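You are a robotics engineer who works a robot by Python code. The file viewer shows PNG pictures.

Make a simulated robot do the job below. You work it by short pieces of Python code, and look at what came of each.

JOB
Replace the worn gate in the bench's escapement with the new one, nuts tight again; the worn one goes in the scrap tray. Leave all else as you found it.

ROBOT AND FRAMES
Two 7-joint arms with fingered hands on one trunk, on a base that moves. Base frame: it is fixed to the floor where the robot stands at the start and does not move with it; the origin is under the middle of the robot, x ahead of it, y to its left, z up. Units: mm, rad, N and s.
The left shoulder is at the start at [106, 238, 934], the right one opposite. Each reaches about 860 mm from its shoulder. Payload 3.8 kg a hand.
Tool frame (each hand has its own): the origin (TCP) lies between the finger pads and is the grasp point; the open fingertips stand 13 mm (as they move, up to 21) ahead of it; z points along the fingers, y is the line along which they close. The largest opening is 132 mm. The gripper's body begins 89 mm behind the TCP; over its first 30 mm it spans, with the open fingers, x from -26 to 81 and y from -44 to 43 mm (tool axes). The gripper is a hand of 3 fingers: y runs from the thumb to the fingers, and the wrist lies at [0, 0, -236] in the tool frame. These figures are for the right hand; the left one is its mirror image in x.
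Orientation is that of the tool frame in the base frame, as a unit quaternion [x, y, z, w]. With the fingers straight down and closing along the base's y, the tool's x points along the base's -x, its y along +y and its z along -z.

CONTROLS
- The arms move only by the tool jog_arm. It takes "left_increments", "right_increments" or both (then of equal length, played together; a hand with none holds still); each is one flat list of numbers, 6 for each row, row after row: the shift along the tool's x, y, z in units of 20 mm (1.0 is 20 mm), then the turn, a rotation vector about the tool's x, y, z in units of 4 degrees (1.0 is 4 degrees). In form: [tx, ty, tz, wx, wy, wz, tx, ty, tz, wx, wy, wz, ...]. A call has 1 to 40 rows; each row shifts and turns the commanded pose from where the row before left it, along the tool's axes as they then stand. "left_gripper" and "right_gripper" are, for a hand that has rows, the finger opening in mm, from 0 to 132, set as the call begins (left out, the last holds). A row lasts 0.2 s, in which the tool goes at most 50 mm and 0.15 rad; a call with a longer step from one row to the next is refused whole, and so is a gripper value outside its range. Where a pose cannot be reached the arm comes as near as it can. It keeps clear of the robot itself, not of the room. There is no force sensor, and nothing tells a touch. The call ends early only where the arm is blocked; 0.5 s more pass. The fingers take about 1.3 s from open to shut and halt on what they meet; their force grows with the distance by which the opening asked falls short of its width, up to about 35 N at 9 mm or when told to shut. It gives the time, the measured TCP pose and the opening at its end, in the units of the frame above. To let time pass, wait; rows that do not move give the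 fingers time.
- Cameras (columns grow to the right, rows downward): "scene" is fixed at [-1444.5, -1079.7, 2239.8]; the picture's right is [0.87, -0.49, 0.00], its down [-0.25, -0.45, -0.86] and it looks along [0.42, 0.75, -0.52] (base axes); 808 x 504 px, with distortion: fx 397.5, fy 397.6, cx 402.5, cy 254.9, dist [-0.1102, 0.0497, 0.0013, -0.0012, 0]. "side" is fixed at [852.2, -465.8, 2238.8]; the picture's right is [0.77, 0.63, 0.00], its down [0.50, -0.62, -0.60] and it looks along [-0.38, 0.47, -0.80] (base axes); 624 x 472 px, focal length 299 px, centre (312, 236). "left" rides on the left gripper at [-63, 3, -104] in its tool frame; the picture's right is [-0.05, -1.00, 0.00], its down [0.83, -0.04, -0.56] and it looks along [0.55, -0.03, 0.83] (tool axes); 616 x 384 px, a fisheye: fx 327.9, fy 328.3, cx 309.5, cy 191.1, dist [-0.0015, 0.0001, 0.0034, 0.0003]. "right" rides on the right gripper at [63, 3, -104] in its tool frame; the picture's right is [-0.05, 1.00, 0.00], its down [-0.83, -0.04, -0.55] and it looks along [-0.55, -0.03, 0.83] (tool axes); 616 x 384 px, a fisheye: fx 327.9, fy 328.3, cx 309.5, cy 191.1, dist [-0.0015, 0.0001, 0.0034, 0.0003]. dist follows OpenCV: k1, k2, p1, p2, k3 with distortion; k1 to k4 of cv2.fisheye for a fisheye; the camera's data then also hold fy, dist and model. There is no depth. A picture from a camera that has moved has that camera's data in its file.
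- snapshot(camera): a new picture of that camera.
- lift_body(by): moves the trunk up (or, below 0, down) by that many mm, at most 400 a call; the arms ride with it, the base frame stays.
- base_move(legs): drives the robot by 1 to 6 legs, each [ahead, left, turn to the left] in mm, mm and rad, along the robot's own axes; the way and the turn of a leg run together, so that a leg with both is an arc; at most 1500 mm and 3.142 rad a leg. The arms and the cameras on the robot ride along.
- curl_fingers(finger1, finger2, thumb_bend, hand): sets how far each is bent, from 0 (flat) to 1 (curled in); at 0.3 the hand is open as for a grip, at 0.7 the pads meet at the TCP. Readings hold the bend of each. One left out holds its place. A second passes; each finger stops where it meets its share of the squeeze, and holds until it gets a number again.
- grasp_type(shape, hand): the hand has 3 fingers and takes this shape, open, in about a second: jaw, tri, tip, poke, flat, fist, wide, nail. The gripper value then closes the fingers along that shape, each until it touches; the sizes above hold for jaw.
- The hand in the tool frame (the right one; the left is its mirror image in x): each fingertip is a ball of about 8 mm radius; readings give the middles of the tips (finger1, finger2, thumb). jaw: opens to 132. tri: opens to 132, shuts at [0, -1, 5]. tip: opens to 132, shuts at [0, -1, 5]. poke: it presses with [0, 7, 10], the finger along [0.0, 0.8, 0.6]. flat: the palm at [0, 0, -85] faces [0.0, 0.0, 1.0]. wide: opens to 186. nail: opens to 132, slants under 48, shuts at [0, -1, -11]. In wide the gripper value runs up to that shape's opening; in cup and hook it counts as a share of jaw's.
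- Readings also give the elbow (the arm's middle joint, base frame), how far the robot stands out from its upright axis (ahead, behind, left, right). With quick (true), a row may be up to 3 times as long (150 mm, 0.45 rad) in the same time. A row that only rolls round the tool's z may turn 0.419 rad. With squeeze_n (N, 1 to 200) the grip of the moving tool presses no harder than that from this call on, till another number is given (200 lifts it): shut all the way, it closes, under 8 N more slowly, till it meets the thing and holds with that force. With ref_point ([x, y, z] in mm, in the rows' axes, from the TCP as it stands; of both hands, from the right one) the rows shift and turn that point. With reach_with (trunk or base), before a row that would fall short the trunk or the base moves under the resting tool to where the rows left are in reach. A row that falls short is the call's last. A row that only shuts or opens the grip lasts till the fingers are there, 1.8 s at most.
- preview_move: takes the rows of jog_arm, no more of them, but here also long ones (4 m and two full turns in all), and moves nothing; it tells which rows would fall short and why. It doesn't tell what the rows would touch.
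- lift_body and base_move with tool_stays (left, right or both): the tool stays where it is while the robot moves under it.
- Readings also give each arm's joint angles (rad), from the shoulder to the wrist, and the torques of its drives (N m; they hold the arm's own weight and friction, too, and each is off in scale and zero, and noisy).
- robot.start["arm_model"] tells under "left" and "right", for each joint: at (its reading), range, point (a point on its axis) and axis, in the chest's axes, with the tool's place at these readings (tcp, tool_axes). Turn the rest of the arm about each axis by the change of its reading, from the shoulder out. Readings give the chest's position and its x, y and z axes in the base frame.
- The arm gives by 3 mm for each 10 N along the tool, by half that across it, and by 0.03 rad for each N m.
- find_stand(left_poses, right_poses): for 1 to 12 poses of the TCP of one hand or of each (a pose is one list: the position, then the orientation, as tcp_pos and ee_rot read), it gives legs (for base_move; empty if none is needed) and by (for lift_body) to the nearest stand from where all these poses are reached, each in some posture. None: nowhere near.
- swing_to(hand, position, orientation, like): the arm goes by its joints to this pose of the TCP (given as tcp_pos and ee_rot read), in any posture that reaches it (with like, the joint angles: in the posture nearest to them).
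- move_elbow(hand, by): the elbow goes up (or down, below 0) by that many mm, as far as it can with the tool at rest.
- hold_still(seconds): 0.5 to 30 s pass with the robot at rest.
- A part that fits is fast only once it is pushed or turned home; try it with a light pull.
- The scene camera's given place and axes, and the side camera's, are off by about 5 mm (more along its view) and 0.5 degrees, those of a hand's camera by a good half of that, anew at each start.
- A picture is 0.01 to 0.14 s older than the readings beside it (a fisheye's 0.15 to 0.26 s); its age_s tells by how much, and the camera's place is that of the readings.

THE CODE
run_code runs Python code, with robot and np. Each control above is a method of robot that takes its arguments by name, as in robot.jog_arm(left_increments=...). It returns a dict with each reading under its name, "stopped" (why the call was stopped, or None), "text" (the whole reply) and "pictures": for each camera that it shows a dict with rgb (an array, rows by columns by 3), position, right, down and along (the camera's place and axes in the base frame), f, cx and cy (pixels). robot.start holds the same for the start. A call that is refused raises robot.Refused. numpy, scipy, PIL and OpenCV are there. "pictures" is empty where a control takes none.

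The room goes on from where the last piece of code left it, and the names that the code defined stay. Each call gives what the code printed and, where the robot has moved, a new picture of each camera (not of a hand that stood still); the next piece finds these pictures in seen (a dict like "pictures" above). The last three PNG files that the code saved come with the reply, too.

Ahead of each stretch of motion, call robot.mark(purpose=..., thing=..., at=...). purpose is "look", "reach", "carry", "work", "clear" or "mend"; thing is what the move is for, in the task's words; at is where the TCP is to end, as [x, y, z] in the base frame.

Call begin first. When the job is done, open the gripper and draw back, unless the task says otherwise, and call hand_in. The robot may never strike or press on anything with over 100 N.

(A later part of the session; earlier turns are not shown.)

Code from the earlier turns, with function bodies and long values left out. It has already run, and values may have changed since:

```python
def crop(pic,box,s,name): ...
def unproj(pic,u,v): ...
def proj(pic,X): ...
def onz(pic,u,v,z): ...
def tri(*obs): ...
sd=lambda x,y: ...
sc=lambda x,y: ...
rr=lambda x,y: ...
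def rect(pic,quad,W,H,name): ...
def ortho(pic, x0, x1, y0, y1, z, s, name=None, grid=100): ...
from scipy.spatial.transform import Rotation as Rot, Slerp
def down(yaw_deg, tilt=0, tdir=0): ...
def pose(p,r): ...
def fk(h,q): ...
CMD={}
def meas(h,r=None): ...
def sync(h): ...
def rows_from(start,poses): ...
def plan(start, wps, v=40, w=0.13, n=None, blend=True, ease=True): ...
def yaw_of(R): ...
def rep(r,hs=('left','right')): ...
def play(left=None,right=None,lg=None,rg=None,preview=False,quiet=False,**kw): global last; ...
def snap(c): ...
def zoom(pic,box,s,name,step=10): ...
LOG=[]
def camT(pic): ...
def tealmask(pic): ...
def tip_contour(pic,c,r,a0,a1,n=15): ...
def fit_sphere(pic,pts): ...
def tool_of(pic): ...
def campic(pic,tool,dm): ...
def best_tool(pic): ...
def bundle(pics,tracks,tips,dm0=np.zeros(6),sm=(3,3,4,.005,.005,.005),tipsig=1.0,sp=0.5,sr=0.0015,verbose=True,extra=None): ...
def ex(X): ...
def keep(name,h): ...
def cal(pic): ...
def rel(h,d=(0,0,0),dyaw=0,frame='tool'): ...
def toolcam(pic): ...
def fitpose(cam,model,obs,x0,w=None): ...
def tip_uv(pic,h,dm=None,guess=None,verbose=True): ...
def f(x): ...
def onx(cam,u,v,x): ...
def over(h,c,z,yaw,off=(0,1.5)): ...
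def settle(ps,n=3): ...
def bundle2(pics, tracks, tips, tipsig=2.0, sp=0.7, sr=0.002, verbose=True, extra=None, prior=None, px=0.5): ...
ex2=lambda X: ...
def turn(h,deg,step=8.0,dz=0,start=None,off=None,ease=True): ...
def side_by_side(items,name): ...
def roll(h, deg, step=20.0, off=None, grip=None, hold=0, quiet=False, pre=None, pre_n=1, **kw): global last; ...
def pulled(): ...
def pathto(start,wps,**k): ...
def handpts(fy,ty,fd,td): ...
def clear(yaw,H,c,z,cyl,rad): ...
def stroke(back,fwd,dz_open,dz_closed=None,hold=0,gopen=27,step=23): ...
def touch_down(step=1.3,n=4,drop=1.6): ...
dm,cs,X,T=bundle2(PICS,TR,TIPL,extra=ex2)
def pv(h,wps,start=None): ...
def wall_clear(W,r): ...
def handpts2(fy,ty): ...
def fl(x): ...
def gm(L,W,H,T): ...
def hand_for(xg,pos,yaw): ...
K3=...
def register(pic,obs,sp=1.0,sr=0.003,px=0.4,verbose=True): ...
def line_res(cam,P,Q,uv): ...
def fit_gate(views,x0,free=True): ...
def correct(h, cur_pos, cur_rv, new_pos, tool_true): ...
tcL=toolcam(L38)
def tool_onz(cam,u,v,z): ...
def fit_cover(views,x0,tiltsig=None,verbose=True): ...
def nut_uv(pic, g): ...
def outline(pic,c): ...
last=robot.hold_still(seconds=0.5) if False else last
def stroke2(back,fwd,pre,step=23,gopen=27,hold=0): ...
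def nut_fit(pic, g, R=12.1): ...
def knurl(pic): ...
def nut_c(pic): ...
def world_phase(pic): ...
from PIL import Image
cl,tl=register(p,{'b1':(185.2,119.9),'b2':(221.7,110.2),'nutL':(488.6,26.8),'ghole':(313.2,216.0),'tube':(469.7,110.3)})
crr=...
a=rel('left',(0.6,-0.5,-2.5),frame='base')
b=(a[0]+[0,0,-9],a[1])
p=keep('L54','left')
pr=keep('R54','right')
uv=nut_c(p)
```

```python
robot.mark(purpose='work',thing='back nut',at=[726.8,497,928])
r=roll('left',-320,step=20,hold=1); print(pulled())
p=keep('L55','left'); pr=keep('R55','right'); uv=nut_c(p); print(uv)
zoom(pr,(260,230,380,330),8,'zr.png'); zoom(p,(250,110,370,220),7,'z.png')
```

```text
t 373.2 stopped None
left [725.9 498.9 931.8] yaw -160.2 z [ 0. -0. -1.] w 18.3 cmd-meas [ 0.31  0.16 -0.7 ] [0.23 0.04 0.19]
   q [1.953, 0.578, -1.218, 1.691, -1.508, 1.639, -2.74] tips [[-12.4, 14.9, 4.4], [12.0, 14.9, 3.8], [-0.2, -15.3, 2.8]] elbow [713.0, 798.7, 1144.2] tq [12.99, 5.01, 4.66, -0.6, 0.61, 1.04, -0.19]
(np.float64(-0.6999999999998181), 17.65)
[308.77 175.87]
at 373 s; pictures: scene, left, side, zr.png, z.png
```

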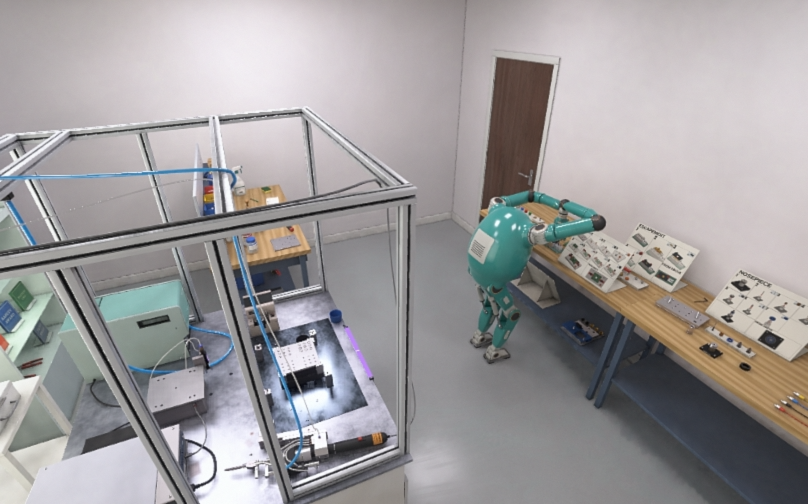

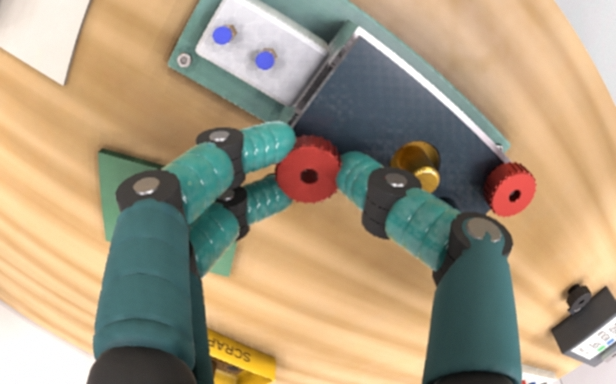

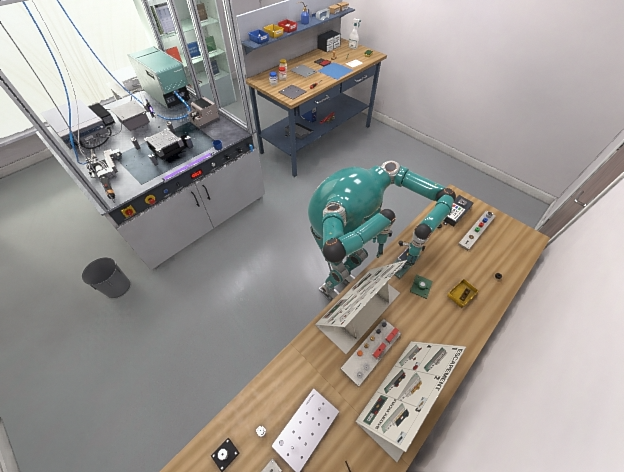

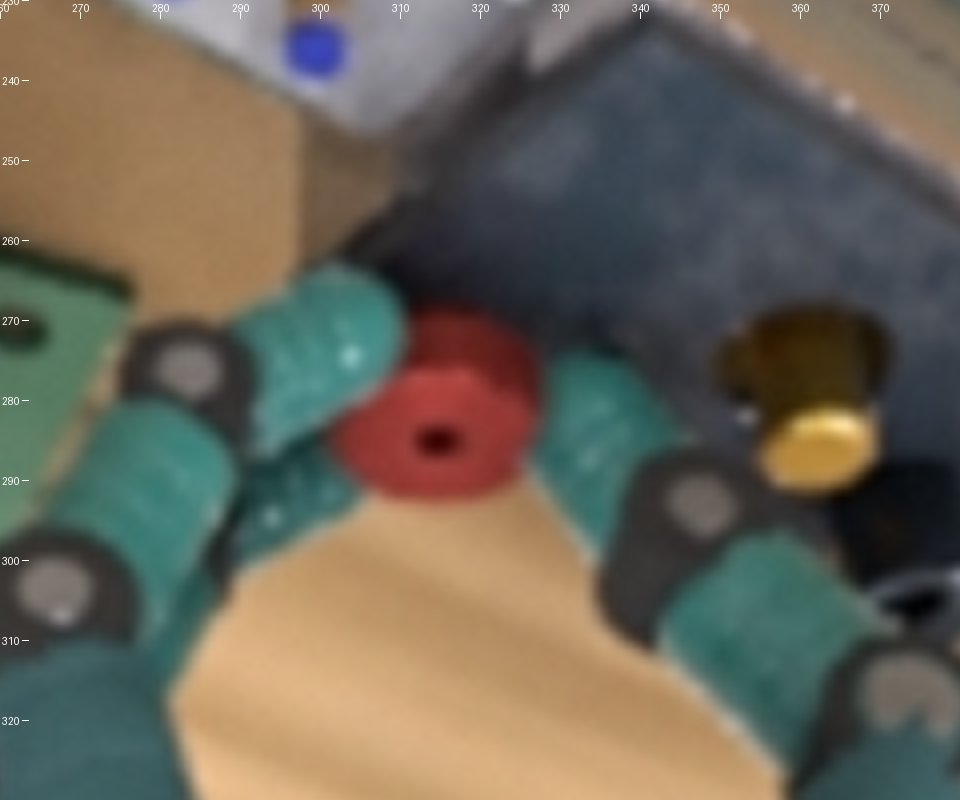

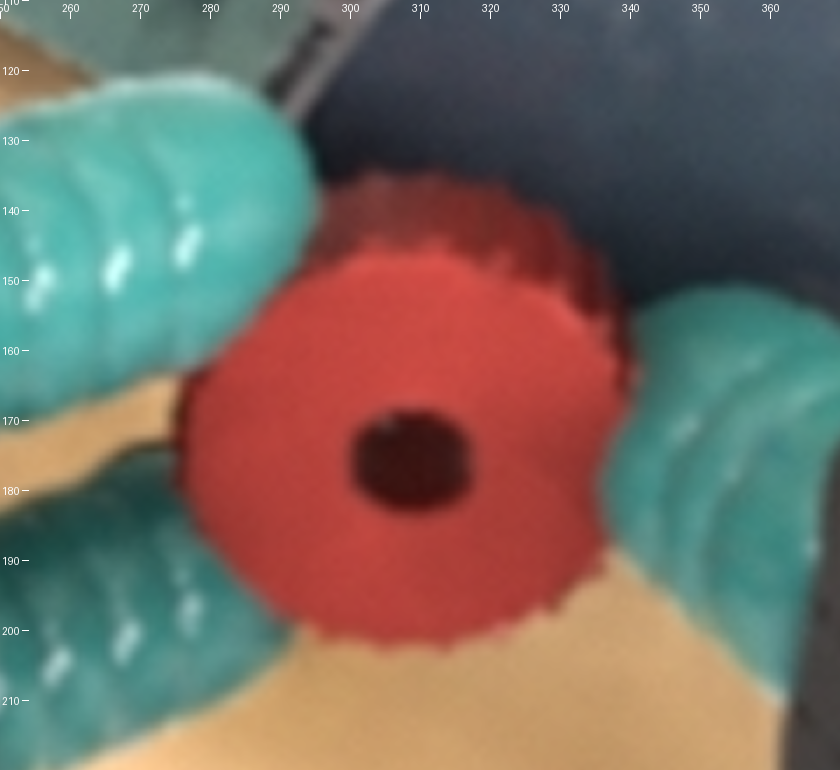

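```python
for dz in (0.4,-0.9):
    ok=stroke2(320,-320,[0,0,dz],step=23,gopen=28,hold=0)
    pr=keep('R56','right'); p=keep('L56','left'); print(last['left_fingertips'],nut_c(p))
    if not ok: break
zoom(pr,(260,230,380,330),8,'zr.png'); zoom(p,(250,110,370,220),7,'z.png')
```

```text
t 382.2 w 19.0 18.7 z 931.5 pull 3.5 26.3 yaw -160.8/-160.0 [17.6, 6.29, 8.74, -2.06, -0.45, 0.01, -0.16]
[[-12.2, 15.9, 4.4], [12.1, 17.2, 4.8], [0.0, -14.6, 2.7]] [305.33 182.01]
t 391.5 w 19.0 18.0 z 930.6 pull 1.8 24.4 yaw -160.7/-160.0 [17.15, 4.14, 7.28, -0.89, 0.0, 0.05, -0.14]
[[-12.3, 16.7, 5.2], [12.1, 17.2, 5.3], [-0.7, -14.9, 2.9]] [305.54 177.07]
at 392 s; pictures: scene, side, zr.png, z.png
```

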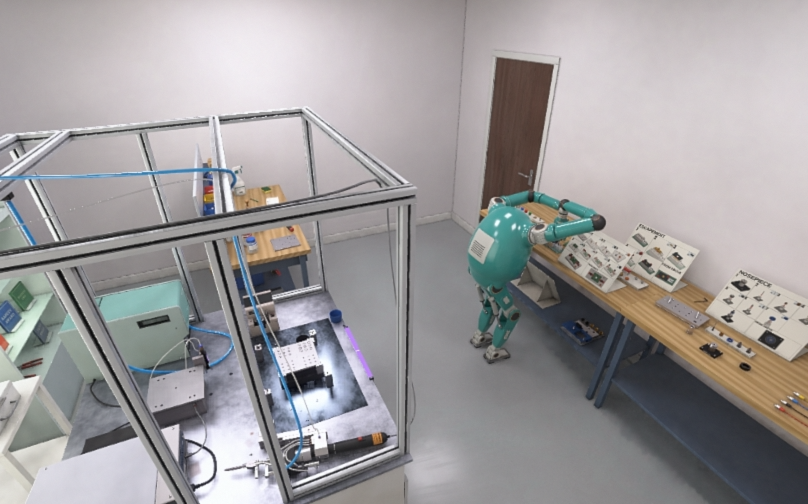

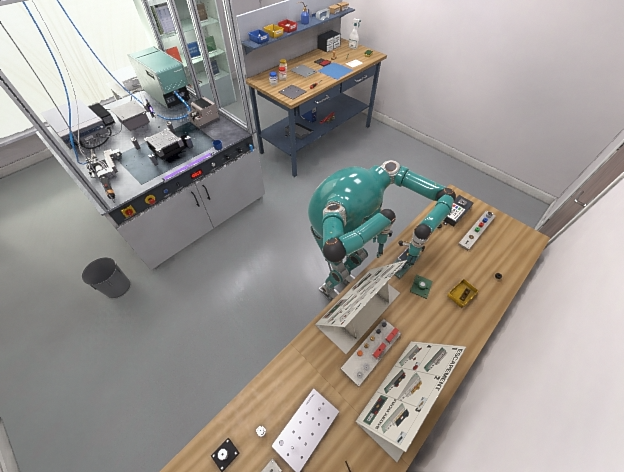

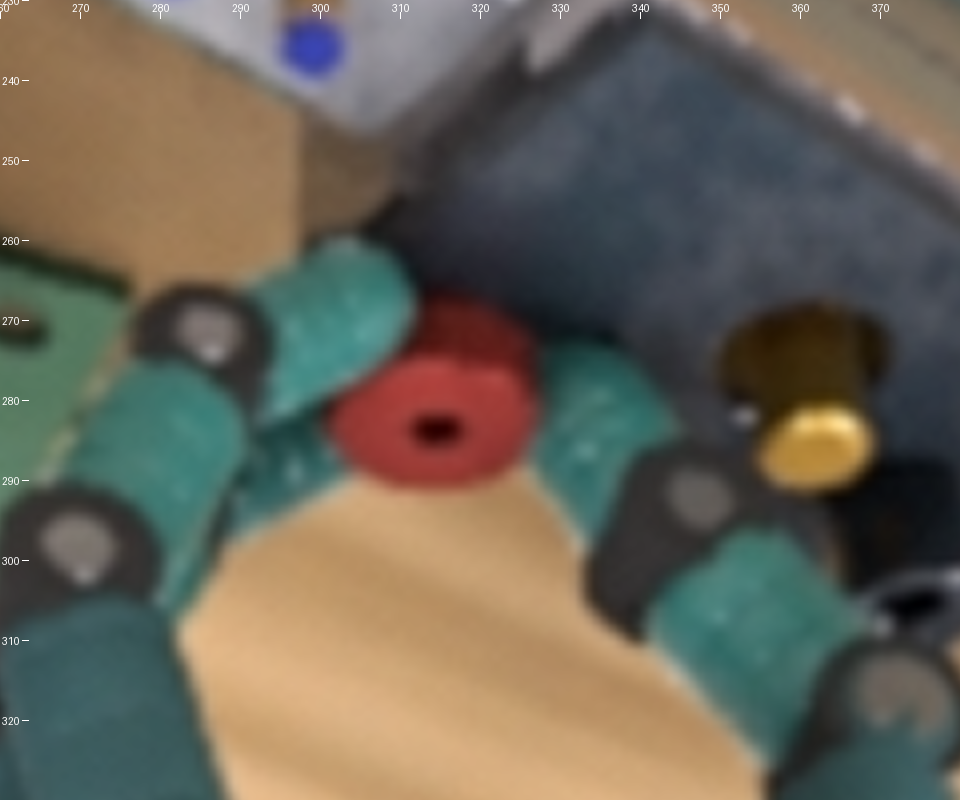

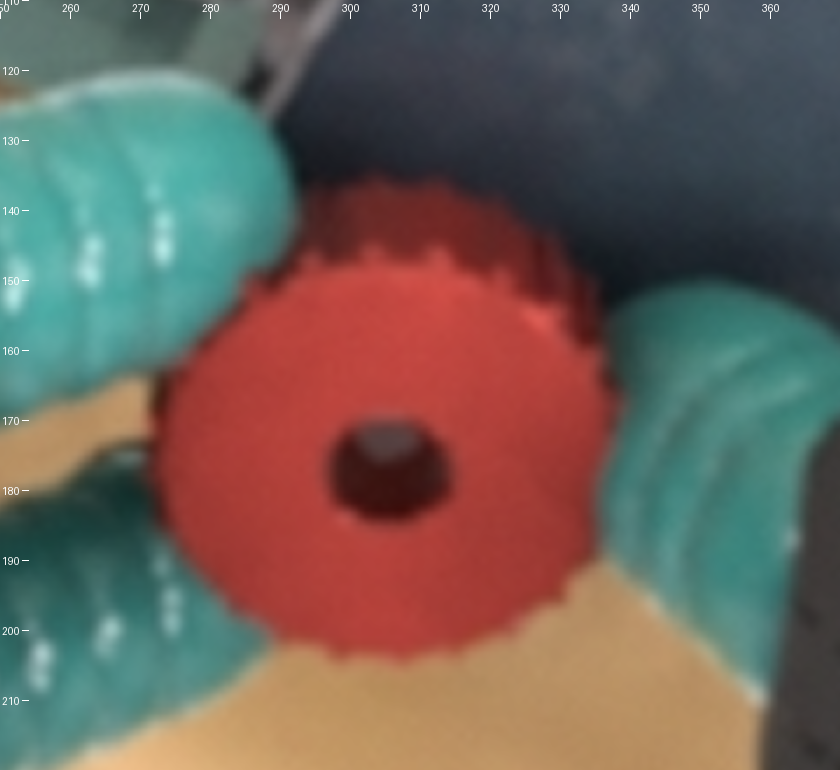

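```python
ok=stroke2(320,-320,[0,0,-1.1],step=23,gopen=28,hold=0)
pr=keep('R57','right'); p=keep('L57','left'); print(last['left_fingertips'],nut_c(p))
z1=zoom(p,(280,150,335,205),8,None); z2=zoom(pr,(290,260,345,315),8,None)
if ok and last['left_joint torques'][6]>-0.26:
    ok=stroke2(320,-230,[0,0,-0.9],step=20,gopen=28,hold=2)
    pr=keep('R58','right'); p=keep('L58','left'); print(last['left_fingertips'],nut_c(p))
z3=zoom(p,(280,150,335,205),8,None); z4=zoom(pr,(290,260,345,315),8,None)
I=Image.new('RGB',(880,880)); I.paste(z1,(0,0));I.paste(z2,(440,0));I.paste(z3,(0,440));I.paste(z4,(440,440)); I.save('z.png')
```

```text
t 399.8 w 18.3 17.9 z 929.5 pull 2.3 23.1 yaw -160.7/-160.0 [16.04, 5.82, 7.08, -0.8, 0.08, 0.62, -0.17]
[[-11.5, 17.1, 4.9], [11.5, 16.0, 4.9], [0.4, -15.5, 2.7]] [306.47 178.68]
t 408.5 w 18.4 15.9 z 928.6 pull 1.7 22.1 yaw -70.5/-70.0 [15.53, 5.55, 6.54, -0.24, 0.64, 1.11, -0.28]
[[-11.8, 11.6, 3.2], [12.1, 11.7, 3.1], [-0.3, -13.0, 2.2]] [308.3  180.53]
at 409 s; pictures: scene, left, side, z.png
```

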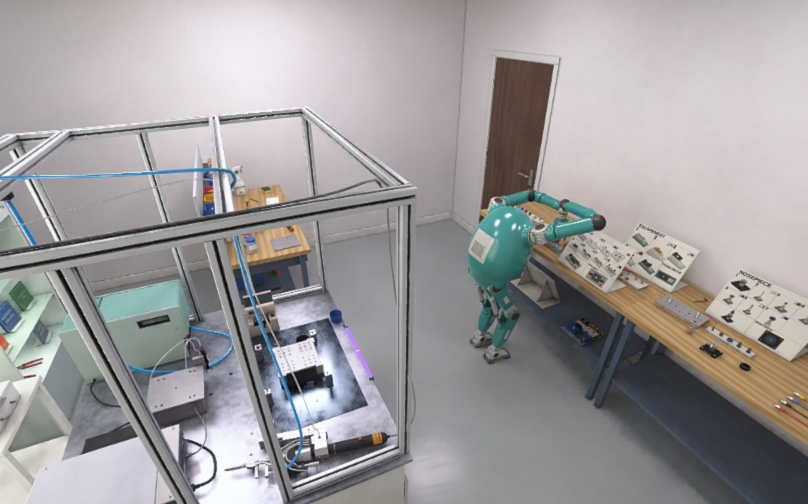

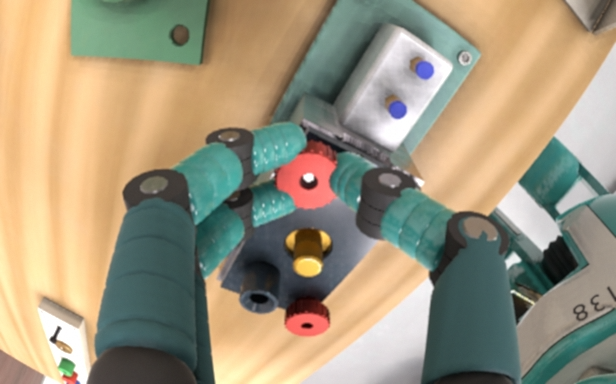

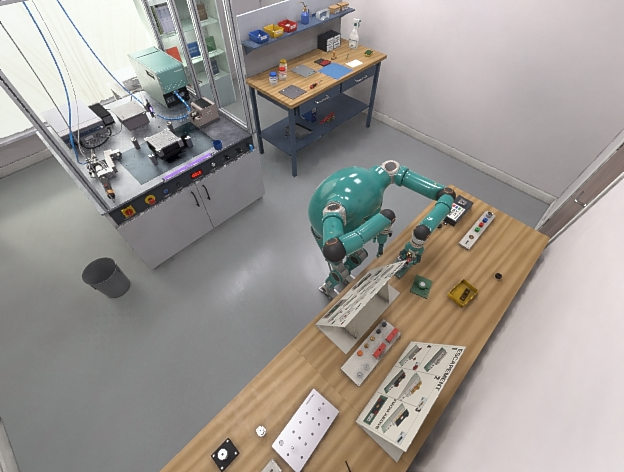

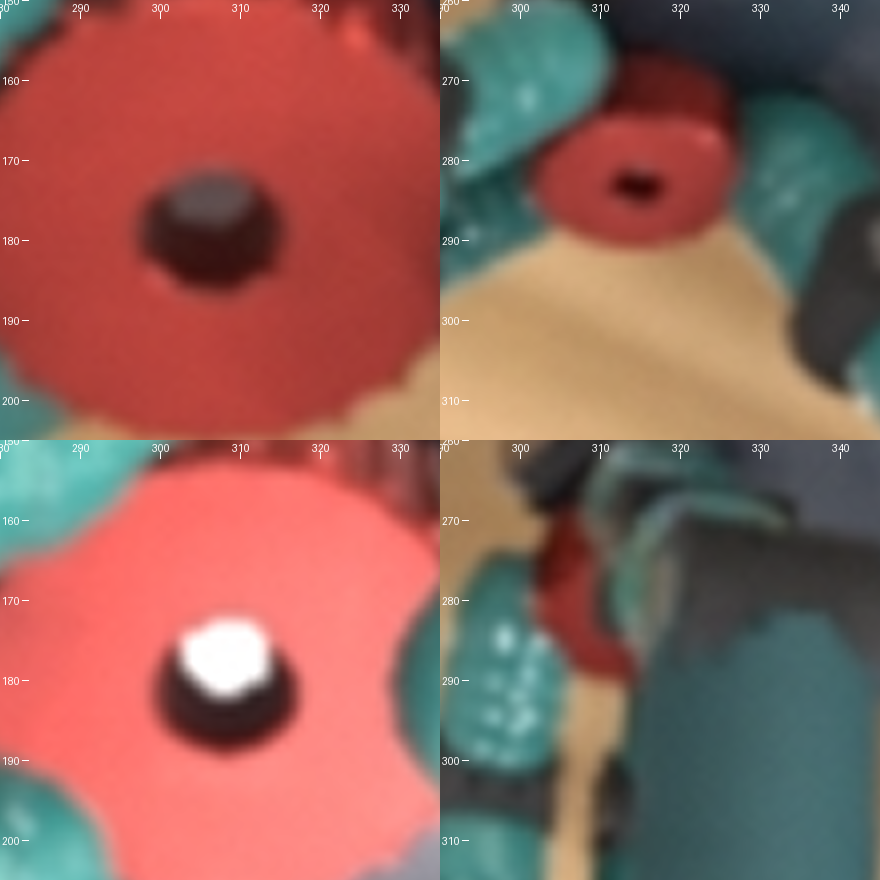

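```python
zoom(p,(240,110,380,230),7,'z.png'); print(world_phase(p)); print(last['left_tcp_pos'],last['left_bend'],CMD['left'][0], last['robot x, y, heading'])
for n,q in LOG[-32:]:
    if q['h']=='left': print(n,q['cmd'][0].round(1),'%.1f'%yaw_of(q['cmd'][1]),q['rd']['left_tcp_pos'],'%.1f'%yaw_of(Rot.from_quat(q['rd']['left_ee_rot'])),q['rd']['left_width'],q['rd']['left_fingertips'],q['rd']['left_joint torques'][6])
```

```text
(np.float64(13.754455219121333), np.float64(431.2015418975864))
[725.5, 494.6, 926.9] [0.69, 0.68, 0.66] [724.9  496.24 928.6 ] [294.4, 580.7, -0.087]
t [690.5 582.3 929.6] -21.5 [691.9, 582.0, 928.3] -21.6 22.9 [[-11.9, 13.9, 2.6], [11.1, 15.6, 3.5], [0.5, -16.4, 2.3]] -0.39
t [692.  582.3 932.2] 20.5 [692.0, 582.8, 931.8] 19.9 22.5 [[-11.9, 14.9, 4.2], [11.7, 17.0, 4.8], [0.0, -15.6, 2.3]] -0.12
t [691.7 582.2 932.2] 10.5 [690.9, 581.6, 933.2] 10.7 22.7 [[-11.6, 14.5, 4.0], [11.7, 17.0, 4.8], [-0.1, -15.4, 1.2]] -0.39
t [691.3 582.2 932.2] 0.5 [691.8, 583.5, 935.1] 0.6 21.1 [[-12.0, 12.1, 2.6], [11.4, 15.9, 2.7], [0.5, -10.5, -0.8]] -0.49
t [690.9 582.2 932.2] -9.5 [691.8, 583.5, 935.2] -9.2 20.7 [[-12.0, 12.1, 2.6], [12.1, 13.4, 3.0], [0.5, -10.5, -0.8]] -0.51
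L49 [692.2 582.4 928.8] 25.5 [692.9, 584.4, 929.4] 25.1 29.3 [[-12.5, 22.1, 4.8], [12.1, 22.1, 5.5], [-0.9, -23.3, 4.6]] -0.14
t2 [691.5 581.4 927. ] 25.5 [690.9, 582.5, 928.3] 25.1 18.9 [[-12.2, 15.4, 5.5], [12.5, 16.0, 5.7], [-0.6, -15.7, 2.7]] -0.24
t2 [691.1 581.2 927. ] 15.5 [690.0, 581.5, 927.9] 14.8 17.1 [[-12.1, 13.6, 4.1], [11.6, 11.3, 3.4], [0.6, -12.8, 1.7]] -0.18
t2 [690.8 581.1 927. ] 5.5 [688.5, 582.8, 926.9] 5.4 16.3 [[-12.1, 13.6, 4.1], [11.7, 9.2, 2.7], [0.6, -12.8, 1.7]] -0.44
t2 [690.4 581.1 927. ] -4.5 [686.3, 580.9, 927.0] -5.0 14.5 [[-11.4, 15.2, 3.7], [11.8, 2.2, 1.4], [-0.3, -10.8, 1.4]] -0.14
t2 [690.  581.2 927. ] -14.5 [686.3, 581.9, 926.5] -14.4 13.9 [[-11.4, 15.2, 3.7], [12.3, 1.1, 1.0], [-0.3, -10.8, 1.4]] -0.49
after_front [690.  581.2 965. ] -14.5 [688.9, 582.0, 965.1] -14.8 32.4 [[-12.3, 23.9, 4.8], [12.7, 23.9, 4.3], [0.7, -24.9, 4.1]] -0.15
L50 [819.9 570.9 896.3] 60.0 [818.9, 571.8, 897.6] 59.3 27.7 [[-12.2, 22.1, 4.4], [11.6, 21.9, 5.0], [0.8, -22.9, 4.5]] -0.2
L51 [821.6 570.3 876.3] 60.0 [822.7, 571.7, 877.4] 59.2 18.4 [[-11.8, 16.5, 5.2], [12.9, 15.4, 4.4], [0.0, -14.9, 2.1]] -0.16
L52 [727.1 499.6 949. ] 160.0 [726.2, 501.3, 947.3] 159.7 18.4 [[-11.8, 16.5, 5.2], [12.9, 15.4, 4.4], [0.0, -14.9, 2.1]] -0.19
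L53 [727.7 499.1 937.5] 160.0 [727.6, 498.7, 938.5] 159.7 18.4 [[-11.8, 16.5, 5.2], [12.9, 15.4, 4.4], [0.0, -14.9, 2.1]] -0.16
L54 [727.7 499.1 931.1] 160.0 [727.1, 498.7, 932.4] 159.6 18.3 [[-11.8, 14.8, 4.7], [11.5, 16.5, 3.8], [-0.2, -15.3, 2.8]] -0.14
L55 [726.2 499.1 931.1] -160.0 [725.9, 498.9, 931.8] -160.2 18.3 [[-12.4, 14.9, 4.4], [12.0, 14.9, 3.8], [-0.2, -15.3, 2.8]] -0.19
L56 [726.2 499.1 931.5] -160.0 [724.7, 499.0, 928.0] -160.8 18.7 [[-12.2, 15.9, 4.4], [12.1, 17.2, 4.8], [0.0, -14.6, 2.7]] -0.16
L56 [726.2 499.1 930.6] -160.0 [725.0, 499.8, 928.8] -160.7 18.0 [[-12.3, 16.7, 5.2], [12.1, 17.2, 5.3], [-0.7, -14.9, 2.9]] -0.14
L57 [726.2 499.1 929.5] -160.0 [725.8, 499.3, 927.2] -160.7 17.9 [[-11.5, 17.1, 4.9], [11.5, 16.0, 4.9], [0.4, -15.5, 2.7]] -0.17
L58 [724.9 496.2 928.6] -70.0 [725.5, 494.6, 926.9] -70.5 15.9 [[-11.8, 11.6, 3.2], [12.1, 11.7, 3.1], [-0.3, -13.0, 2.2]] -0.28
at 409 s; pictures: z.png
```

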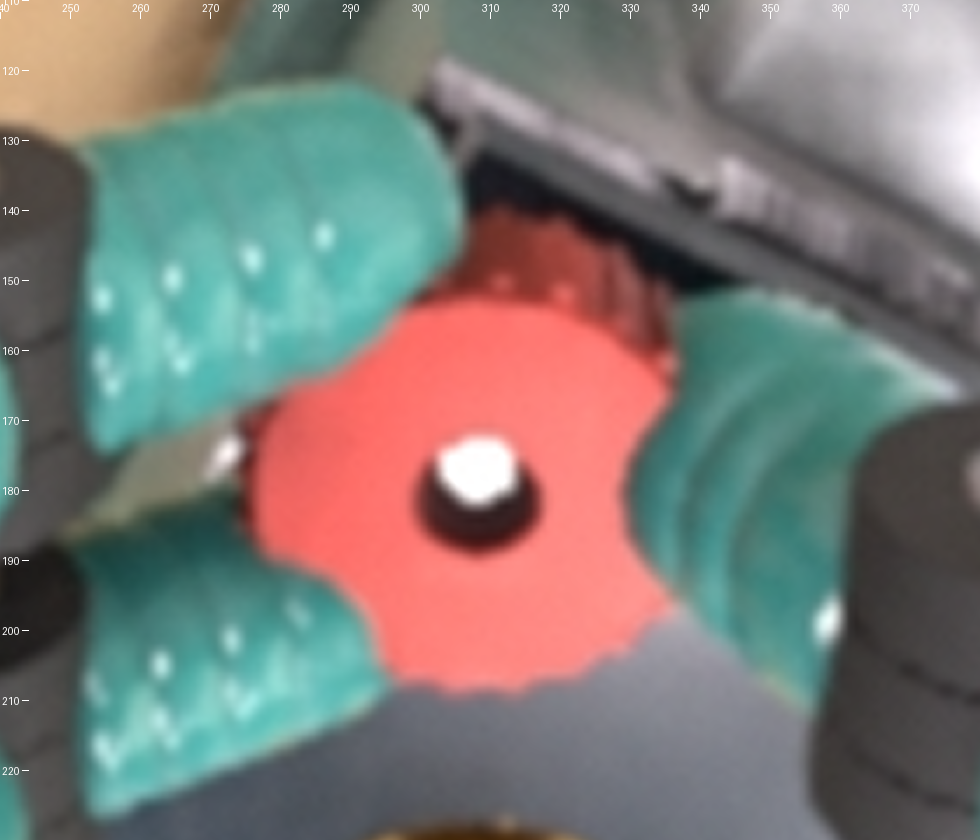

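```python
print('start',knurl(p),world_phase(p))
ims=[zoom(p,(260,130,360,220),4,None)]
for k in range(4):
    r=roll('left',-7,step=7,hold=1,quiet=True)
    q=keep('tb','left'); ims.append(zoom(q,(260,130,360,220),4,None))
    print(r['time_s'],'yaw %.1f/%.1f'%(yaw_of(meas('left')[1]),yaw_of(CMD['left'][1])),r['left_tcp_pos'],r['left_width'],r['left_fingertips'],r['left_joint torques'],'tool %.1f'%knurl(q)[0],'world %.1f %.0f'%world_phase(q))
    if r['stopped'] or r['left_joint torques'][6]<-0.6: break
I=Image.new('RGB',(1200,720))
for i,m in enumerate(ims): I.paste(m,(400*(i%3),360*(i//3)))
I.save('z.png')
```

```text
start (np.float64(8.988317524314645), np.float64(431.2015418975864)) (np.float64(13.754455219121333), np.float64(431.2015418975864))
409.3 yaw -77.4/-77.0 [725.3, 494.7, 926.9] 15.9 [[-11.8, 11.6, 3.2], [12.1, 11.7, 3.1], [-0.3, -13.0, 2.2]] [15.69, 5.67, 6.74, -0.33, 0.28, 0.9, -0.34] tool 4.9 world 2.7 651
410.0 yaw -84.5/-84.0 [725.1, 495.1, 927.0] 16.0 [[-11.8, 11.6, 3.2], [12.1, 11.7, 3.1], [-0.3, -13.0, 2.2]] [15.51, 6.51, 6.46, -0.6, 0.12, 1.52, -0.35] tool 4.3 world 10.0 846
410.8 yaw -91.6/-91.0 [724.9, 494.0, 927.8] 16.0 [[-11.8, 11.6, 3.2], [12.1, 11.7, 3.1], [-0.3, -13.0, 2.2]] [15.76, 6.57, 6.29, -0.59, 0.14, 1.45, -0.4] tool 4.0 world 2.8 927
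411.5 yaw -98.2/-98.0 [724.7, 494.4, 927.9] 16.0 [[-11.8, 11.6, 3.2], [12.1, 11.7, 3.1], [-0.3, -13.0, 2.2]] [15.43, 6.58, 6.43, -0.38, 0.22, 1.46, -0.41] tool 5.8 world 12.7 18
at 411 s; pictures: scene, left, side, z.png
```

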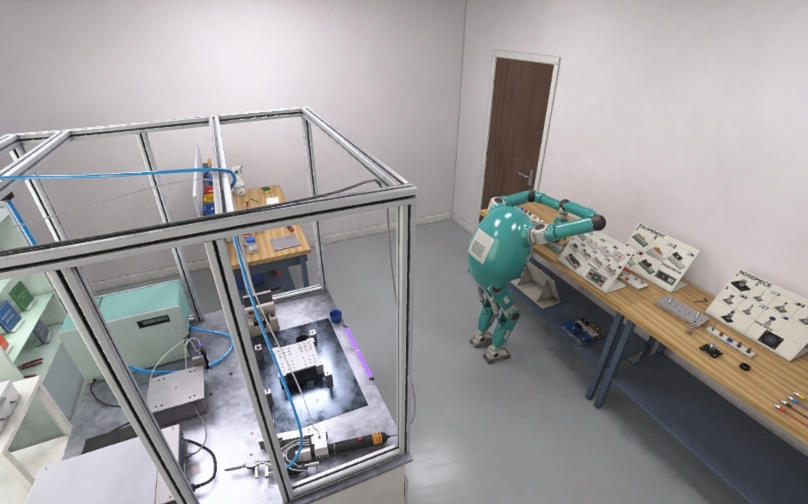

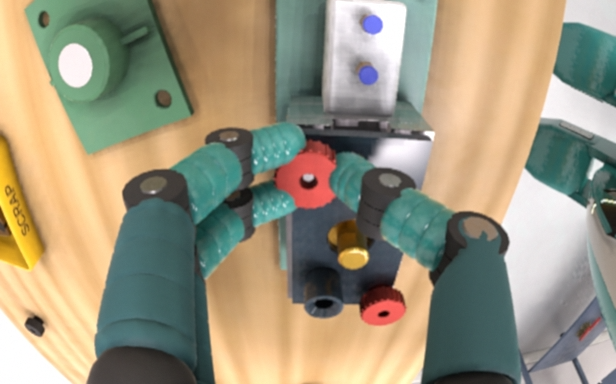

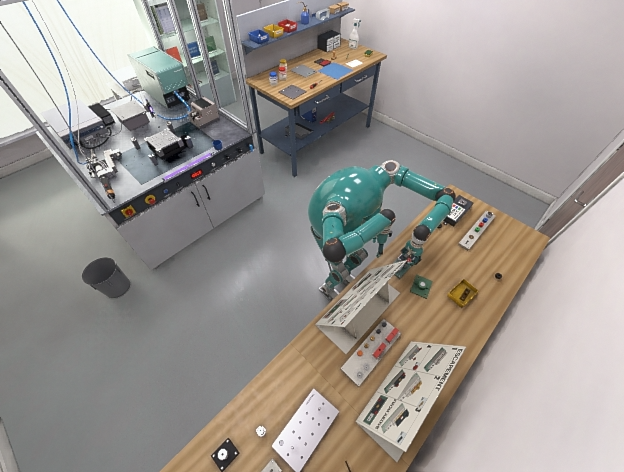

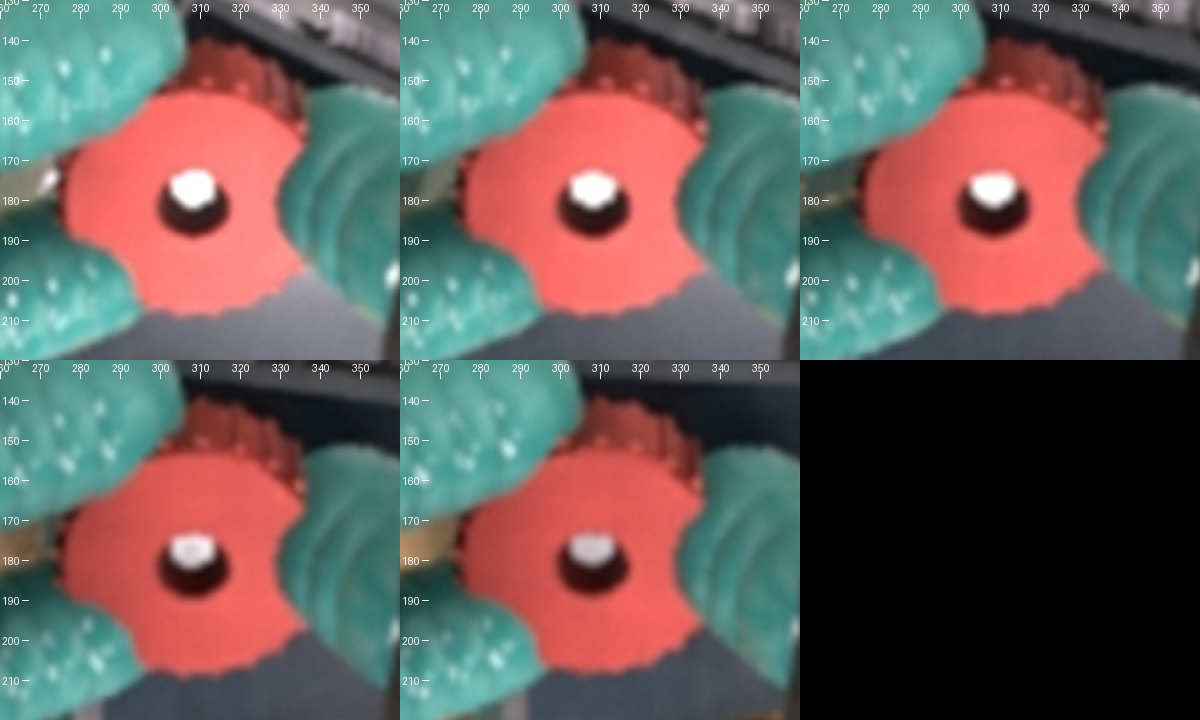

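```python
ims=[zoom(q,(260,130,360,220),4,None)]
for k in range(5):
    r=roll('left',-7,step=7,hold=1,quiet=True)
    q=keep('tb','left'); ims.append(zoom(q,(260,130,360,220),4,None))
    print(r['time_s'],'yaw %.1f/%.1f'%(yaw_of(meas('left')[1]),yaw_of(CMD['left'][1])),r['left_tcp_pos'],r['left_width'],r['left_fingertips'],r['left_joint torques'],'tool %.1f'%knurl(q)[0],'world %.1f %.0f'%world_phase(q))
    ft=np.array(r['left_fingertips'])
    if r['stopped'] or r['left_joint torques'][6]<-0.75 or abs(ft[0,1]-ft[1,1])>3: break
I=Image.new('RGB',(1200,720))
for i,m in enumerate(ims): I.paste(m,(400*(i%3),360*(i//3)))
I.save('z.png')
```

```text
412.1 yaw -105.1/-105.0 [724.8, 495.7, 927.8] 16.1 [[-11.8, 11.6, 3.2], [12.1, 11.7, 3.1], [-0.3, -13.0, 2.2]] [15.57, 6.61, 6.45, -0.41, 0.14, 1.42, -0.45] tool 7.6 world 7.5 440
412.8 yaw -112.0/-112.0 [724.8, 496.0, 927.7] 16.1 [[-11.8, 11.6, 3.2], [12.1, 11.7, 3.1], [-0.3, -13.0, 2.2]] [15.71, 6.78, 6.66, -1.06, -0.27, 1.06, -0.45] tool 14.7 world 7.7 1525
413.6 yaw -119.2/-119.0 [723.2, 497.2, 928.4] 16.1 [[-11.8, 11.6, 3.2], [12.1, 11.7, 3.1], [-0.3, -13.0, 2.2]] [15.8, 6.58, 6.66, -0.92, -0.18, 1.16, -0.47] tool 13.7 world 14.6 2183
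414.3 yaw -126.3/-126.0 [723.2, 497.5, 928.3] 16.1 [[-11.8, 11.6, 3.2], [12.1, 11.7, 3.1], [-0.3, -13.0, 2.2]] [15.36, 6.22, 6.13, -0.85, -0.2, 1.12, -0.51] tool 0.0 world 8.9 1160
415.0 yaw -133.3/-133.0 [724.4, 498.9, 926.7] 16.2 [[-12.0, 13.1, 3.6], [11.7, 11.0, 3.0], [-0.3, -13.0, 2.2]] [15.91, 5.9, 6.89, -0.81, 0.03, 0.73, -0.31] tool 5.0 world 6.8 1765
at 415 s; pictures: scene, left, side, z.png
```

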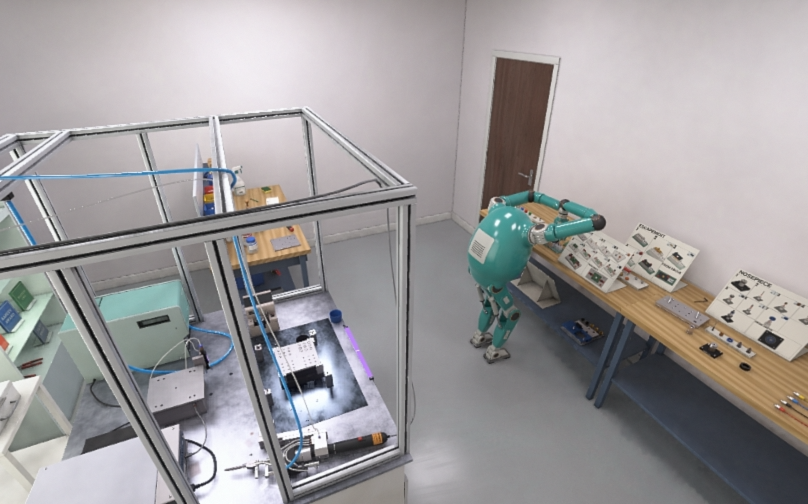

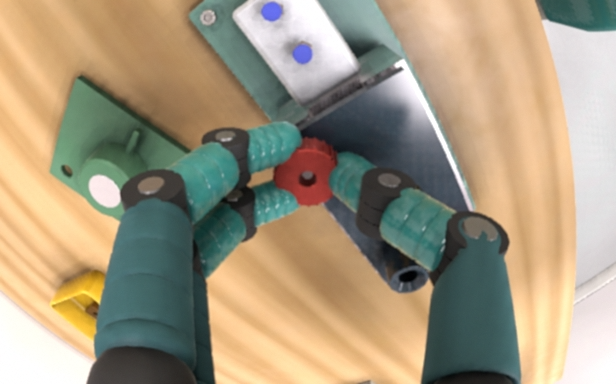

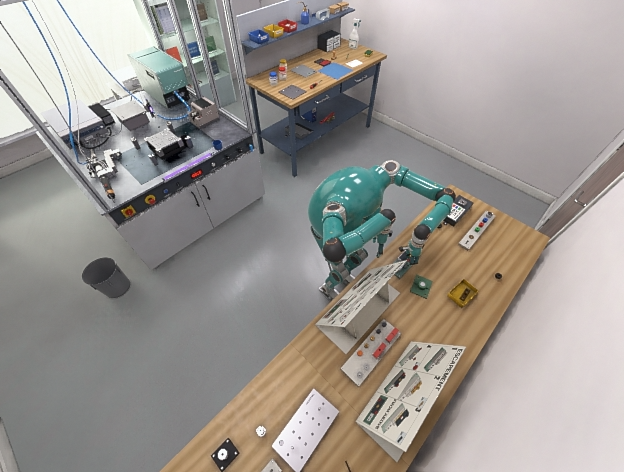

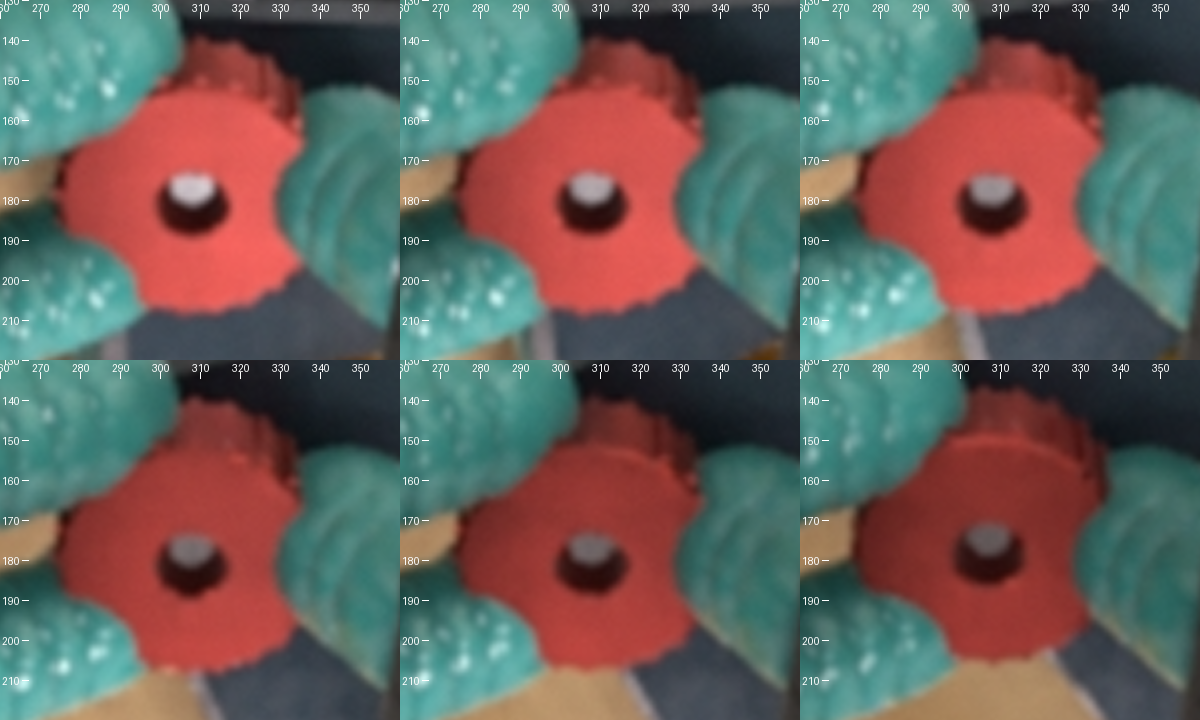

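```python
for n,q_ in LOG[:95]:
    if q_['h']=='left': print(n,q_['rd']['time_s'],q_['cmd'][0].round(1) if 'cmd' in q_ else None,'%.1f'%yaw_of(Rot.from_quat(q_['rd']['left_ee_rot'])),q_['rd']['left_width'],q_['rd']['left_joint torques'][6])
```

```text
L1 21.7 [ 660.5  602.  1026.7] -135.0 48.8 -0.17
L2 23.5 [726.4 499.9 955. ] -160.1 32.4 -0.11
L3 25.0 [726.3 497.3 930. ] -160.0 32.5 -0.18
L4 26.4 [726.3 497.3 930. ] -160.1 18.3 -0.15
L5 29.5 [725.4 495.4 930.3] -70.0 18.5 -0.12
L6 32.8 [728.2 498.2 930.3] 160.2 18.8 -0.15
L7 33.6 [728.2 498.2 933.3] 159.7 18.4 -0.14
L8 38.4 [726.7 498.2 931.3] -160.0 18.3 -0.12
L9 42.5 [728.2 498.2 933.8] 160.1 18.1 -0.1
L10 51.4 [728.2 498.2 934.9] 160.0 18.8 -0.18
L11 60.3 [728.2 498.2 935.8] 159.6 16.2 -0.09
L12 69.2 [728.2 498.2 936.7] 160.0 17.1 -0.2
L13 73.7 [819.9 570.9 886. ] 59.6 17.1 -0.14
L14 76.8 [819.9 570.9 875.8] 59.6 21.3 -0.12
L15 81.4 [689.3 583.3 947. ] -52.2 30.2 -0.14
L16 83.8 [689.2 582.9 930.3] -52.2 18.3 -0.1
L17 85.6 [692.  582.3 930.3] 28.7 18.3 -0.18
L18 118.2 [692.  582.3 932.9] 28.7 19.3 -0.11
L19 171.9 [692.1 582.4 938. ] 30.1 17.4 -0.14
L20 176.3 [813.4 653.3 874.9] 39.6 17.8 -0.17
L21 177.0 [813.4 653.3 875.9] 39.6 21.9 -0.12
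L22 179.7 [725.5 567.5 950. ] 45.6 27.3 -0.2
L23 182.6 [725.7 567.3 929.7] 45.5 12.9 -0.13
L24 184.5 [725.7 567.3 961.7] 45.5 12.4 -0.15
L25 188.8 [730.7 739.3 878.1] 45.5 12.6 -0.18
L26 189.5 [730.7 739.3 879.1] 45.5 17.3 -0.13
L27 192.7 [711.3 540.1 952. ] 84.7 24.0 -0.16
L28 195.7 [710.2 539.3 926.3] 84.7 4.6 -0.14
L29 199.5 [1030.  543.  935.] 81.8 3.8 -0.13
L30 202.1 [1036.5  540.5  891. ] 81.7 14.5 -0.16
L31 209.4 [748. 705. 975.] 77.7 14.3 -0.16
L32 210.7 [748. 705. 975.] 77.7 14.3 -0.14
L33 212.8 [748. 705. 975.] 77.7 14.3 -0.15
L34 214.7 [748. 705. 975.] 77.7 14.3 -0.18
L35 216.2 [748. 705. 975.] 77.7 14.3 -0.16
L36 217.3 [748. 705. 975.] 77.7 14.3 -0.17
L37 219.6 [748. 705. 975.] 77.6 14.3 -0.13
L38 226.7 [730.7 739.3 900.7] 45.8 24.3 -0.16
L39 228.8 [730.1 737.5 879.7] 45.8 10.9 -0.12
L40 232.2 [725.  566.2 953.6] 44.3 12.0 -0.19
L41 233.7 [724.2 565.  940.7] 44.3 12.0 -0.17
L42 235.7 [724.2 565.  926.8] 44.2 12.0 -0.17
L43 239.1 [813.4 653.3 896.2] 39.8 27.5 -0.13
L44 244.8 [692.1 582.4 949. ] 30.3 18.0 -0.19
L45 248.3 [692.1 581.1 929.9] 30.3 18.2 -0.13
L46 266.8 [689.2 581.9 931.9] -52.9 17.0 -0.13
L47 331.0 [689.3 582.7 929.9] -52.0 21.6 -0.37
L48 334.1 [692.3 582.4 929.6] 26.5 22.3 -0.23
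t 335.2 [691.8 582.2 929.6] 14.5 22.8 -0.34
t 336.1 [691.4 582.2 929.6] 2.3 22.9 -0.44
t 337.0 [690.9 582.2 929.6] -9.6 22.8 -0.44
t 338.1 [690.5 582.3 929.6] -21.6 22.9 -0.39
t 340.4 [692.  582.3 932.2] 19.9 22.5 -0.12
t 341.3 [691.7 582.2 932.2] 10.7 22.7 -0.39
t 342.3 [691.3 582.2 932.2] 0.6 21.1 -0.49
t 343.2 [690.9 582.2 932.2] -9.2 20.7 -0.51
L49 346.4 [692.2 582.4 928.8] 25.1 29.3 -0.14
at 415 s; pictures: none, as the robot has not moved
```

```python
end=(np.array([600,670,1030.]),down(-50))
robot.mark(purpose='clear',thing='back nut',at=[600,670,1030])
play(left=[CMD['left']]*2,lg=32,quiet=True); print(last['left_width'],last['left_fingertips'],last['left_joint torques'])
p0,R_=CMD['left']
ps=plan(CMD['left'],[(p0+[0,0,30],R_),(p0+[-10,12,70],down(-125)),end],v=35,w=0.14)
play(left=ps,preview=True)
play(left=settle(ps[:4],0),quiet=False) if False else None
play(left=settle(ps))
p=keep('Lend','left'); pr=keep('Rend','right')
zoom(pr,(230,150,440,384),5,'zr.png'); Image.fromarray(p['rgb']).resize((1232,768),Image.LANCZOS).save('l.png')
```

```text
32.8 [[-11.9, 23.4, 4.8], [12.0, 24.0, 5.1], [0.3, -25.3, 3.4]] [15.31, 3.91, 6.29, -1.16, 0.13, 0.13, -0.19]
every row is in reach
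left fingertips at the last pose, as now bent (base frame): [[626.0, 677.0, 1024.0], [611.0, 696.0, 1024.0], [581.0, 655.0, 1025.0]]
t 419.7 stopped None
left [ 601.3  670.5 1029. ] yaw -50.3 z [ 0.  0. -1.] w 32.4 cmd-meas [-1.3 -0.5  1. ] [-0.01  0.26  0.31]
   q [2.087, 1.162, -1.075, 2.384, -1.08, 1.625, -0.625] tips [[-11.9, 23.4, 4.8], [12.0, 24.0, 5.1], [0.3, -25.3, 3.4]] elbow [649.8, 960.0, 1237.4] tq [10.64, 2.93, 4.62, -3.21, 0.02, 0.15, -0.16]
at 420 s; pictures: scene, left, side, zr.png, l.png
```

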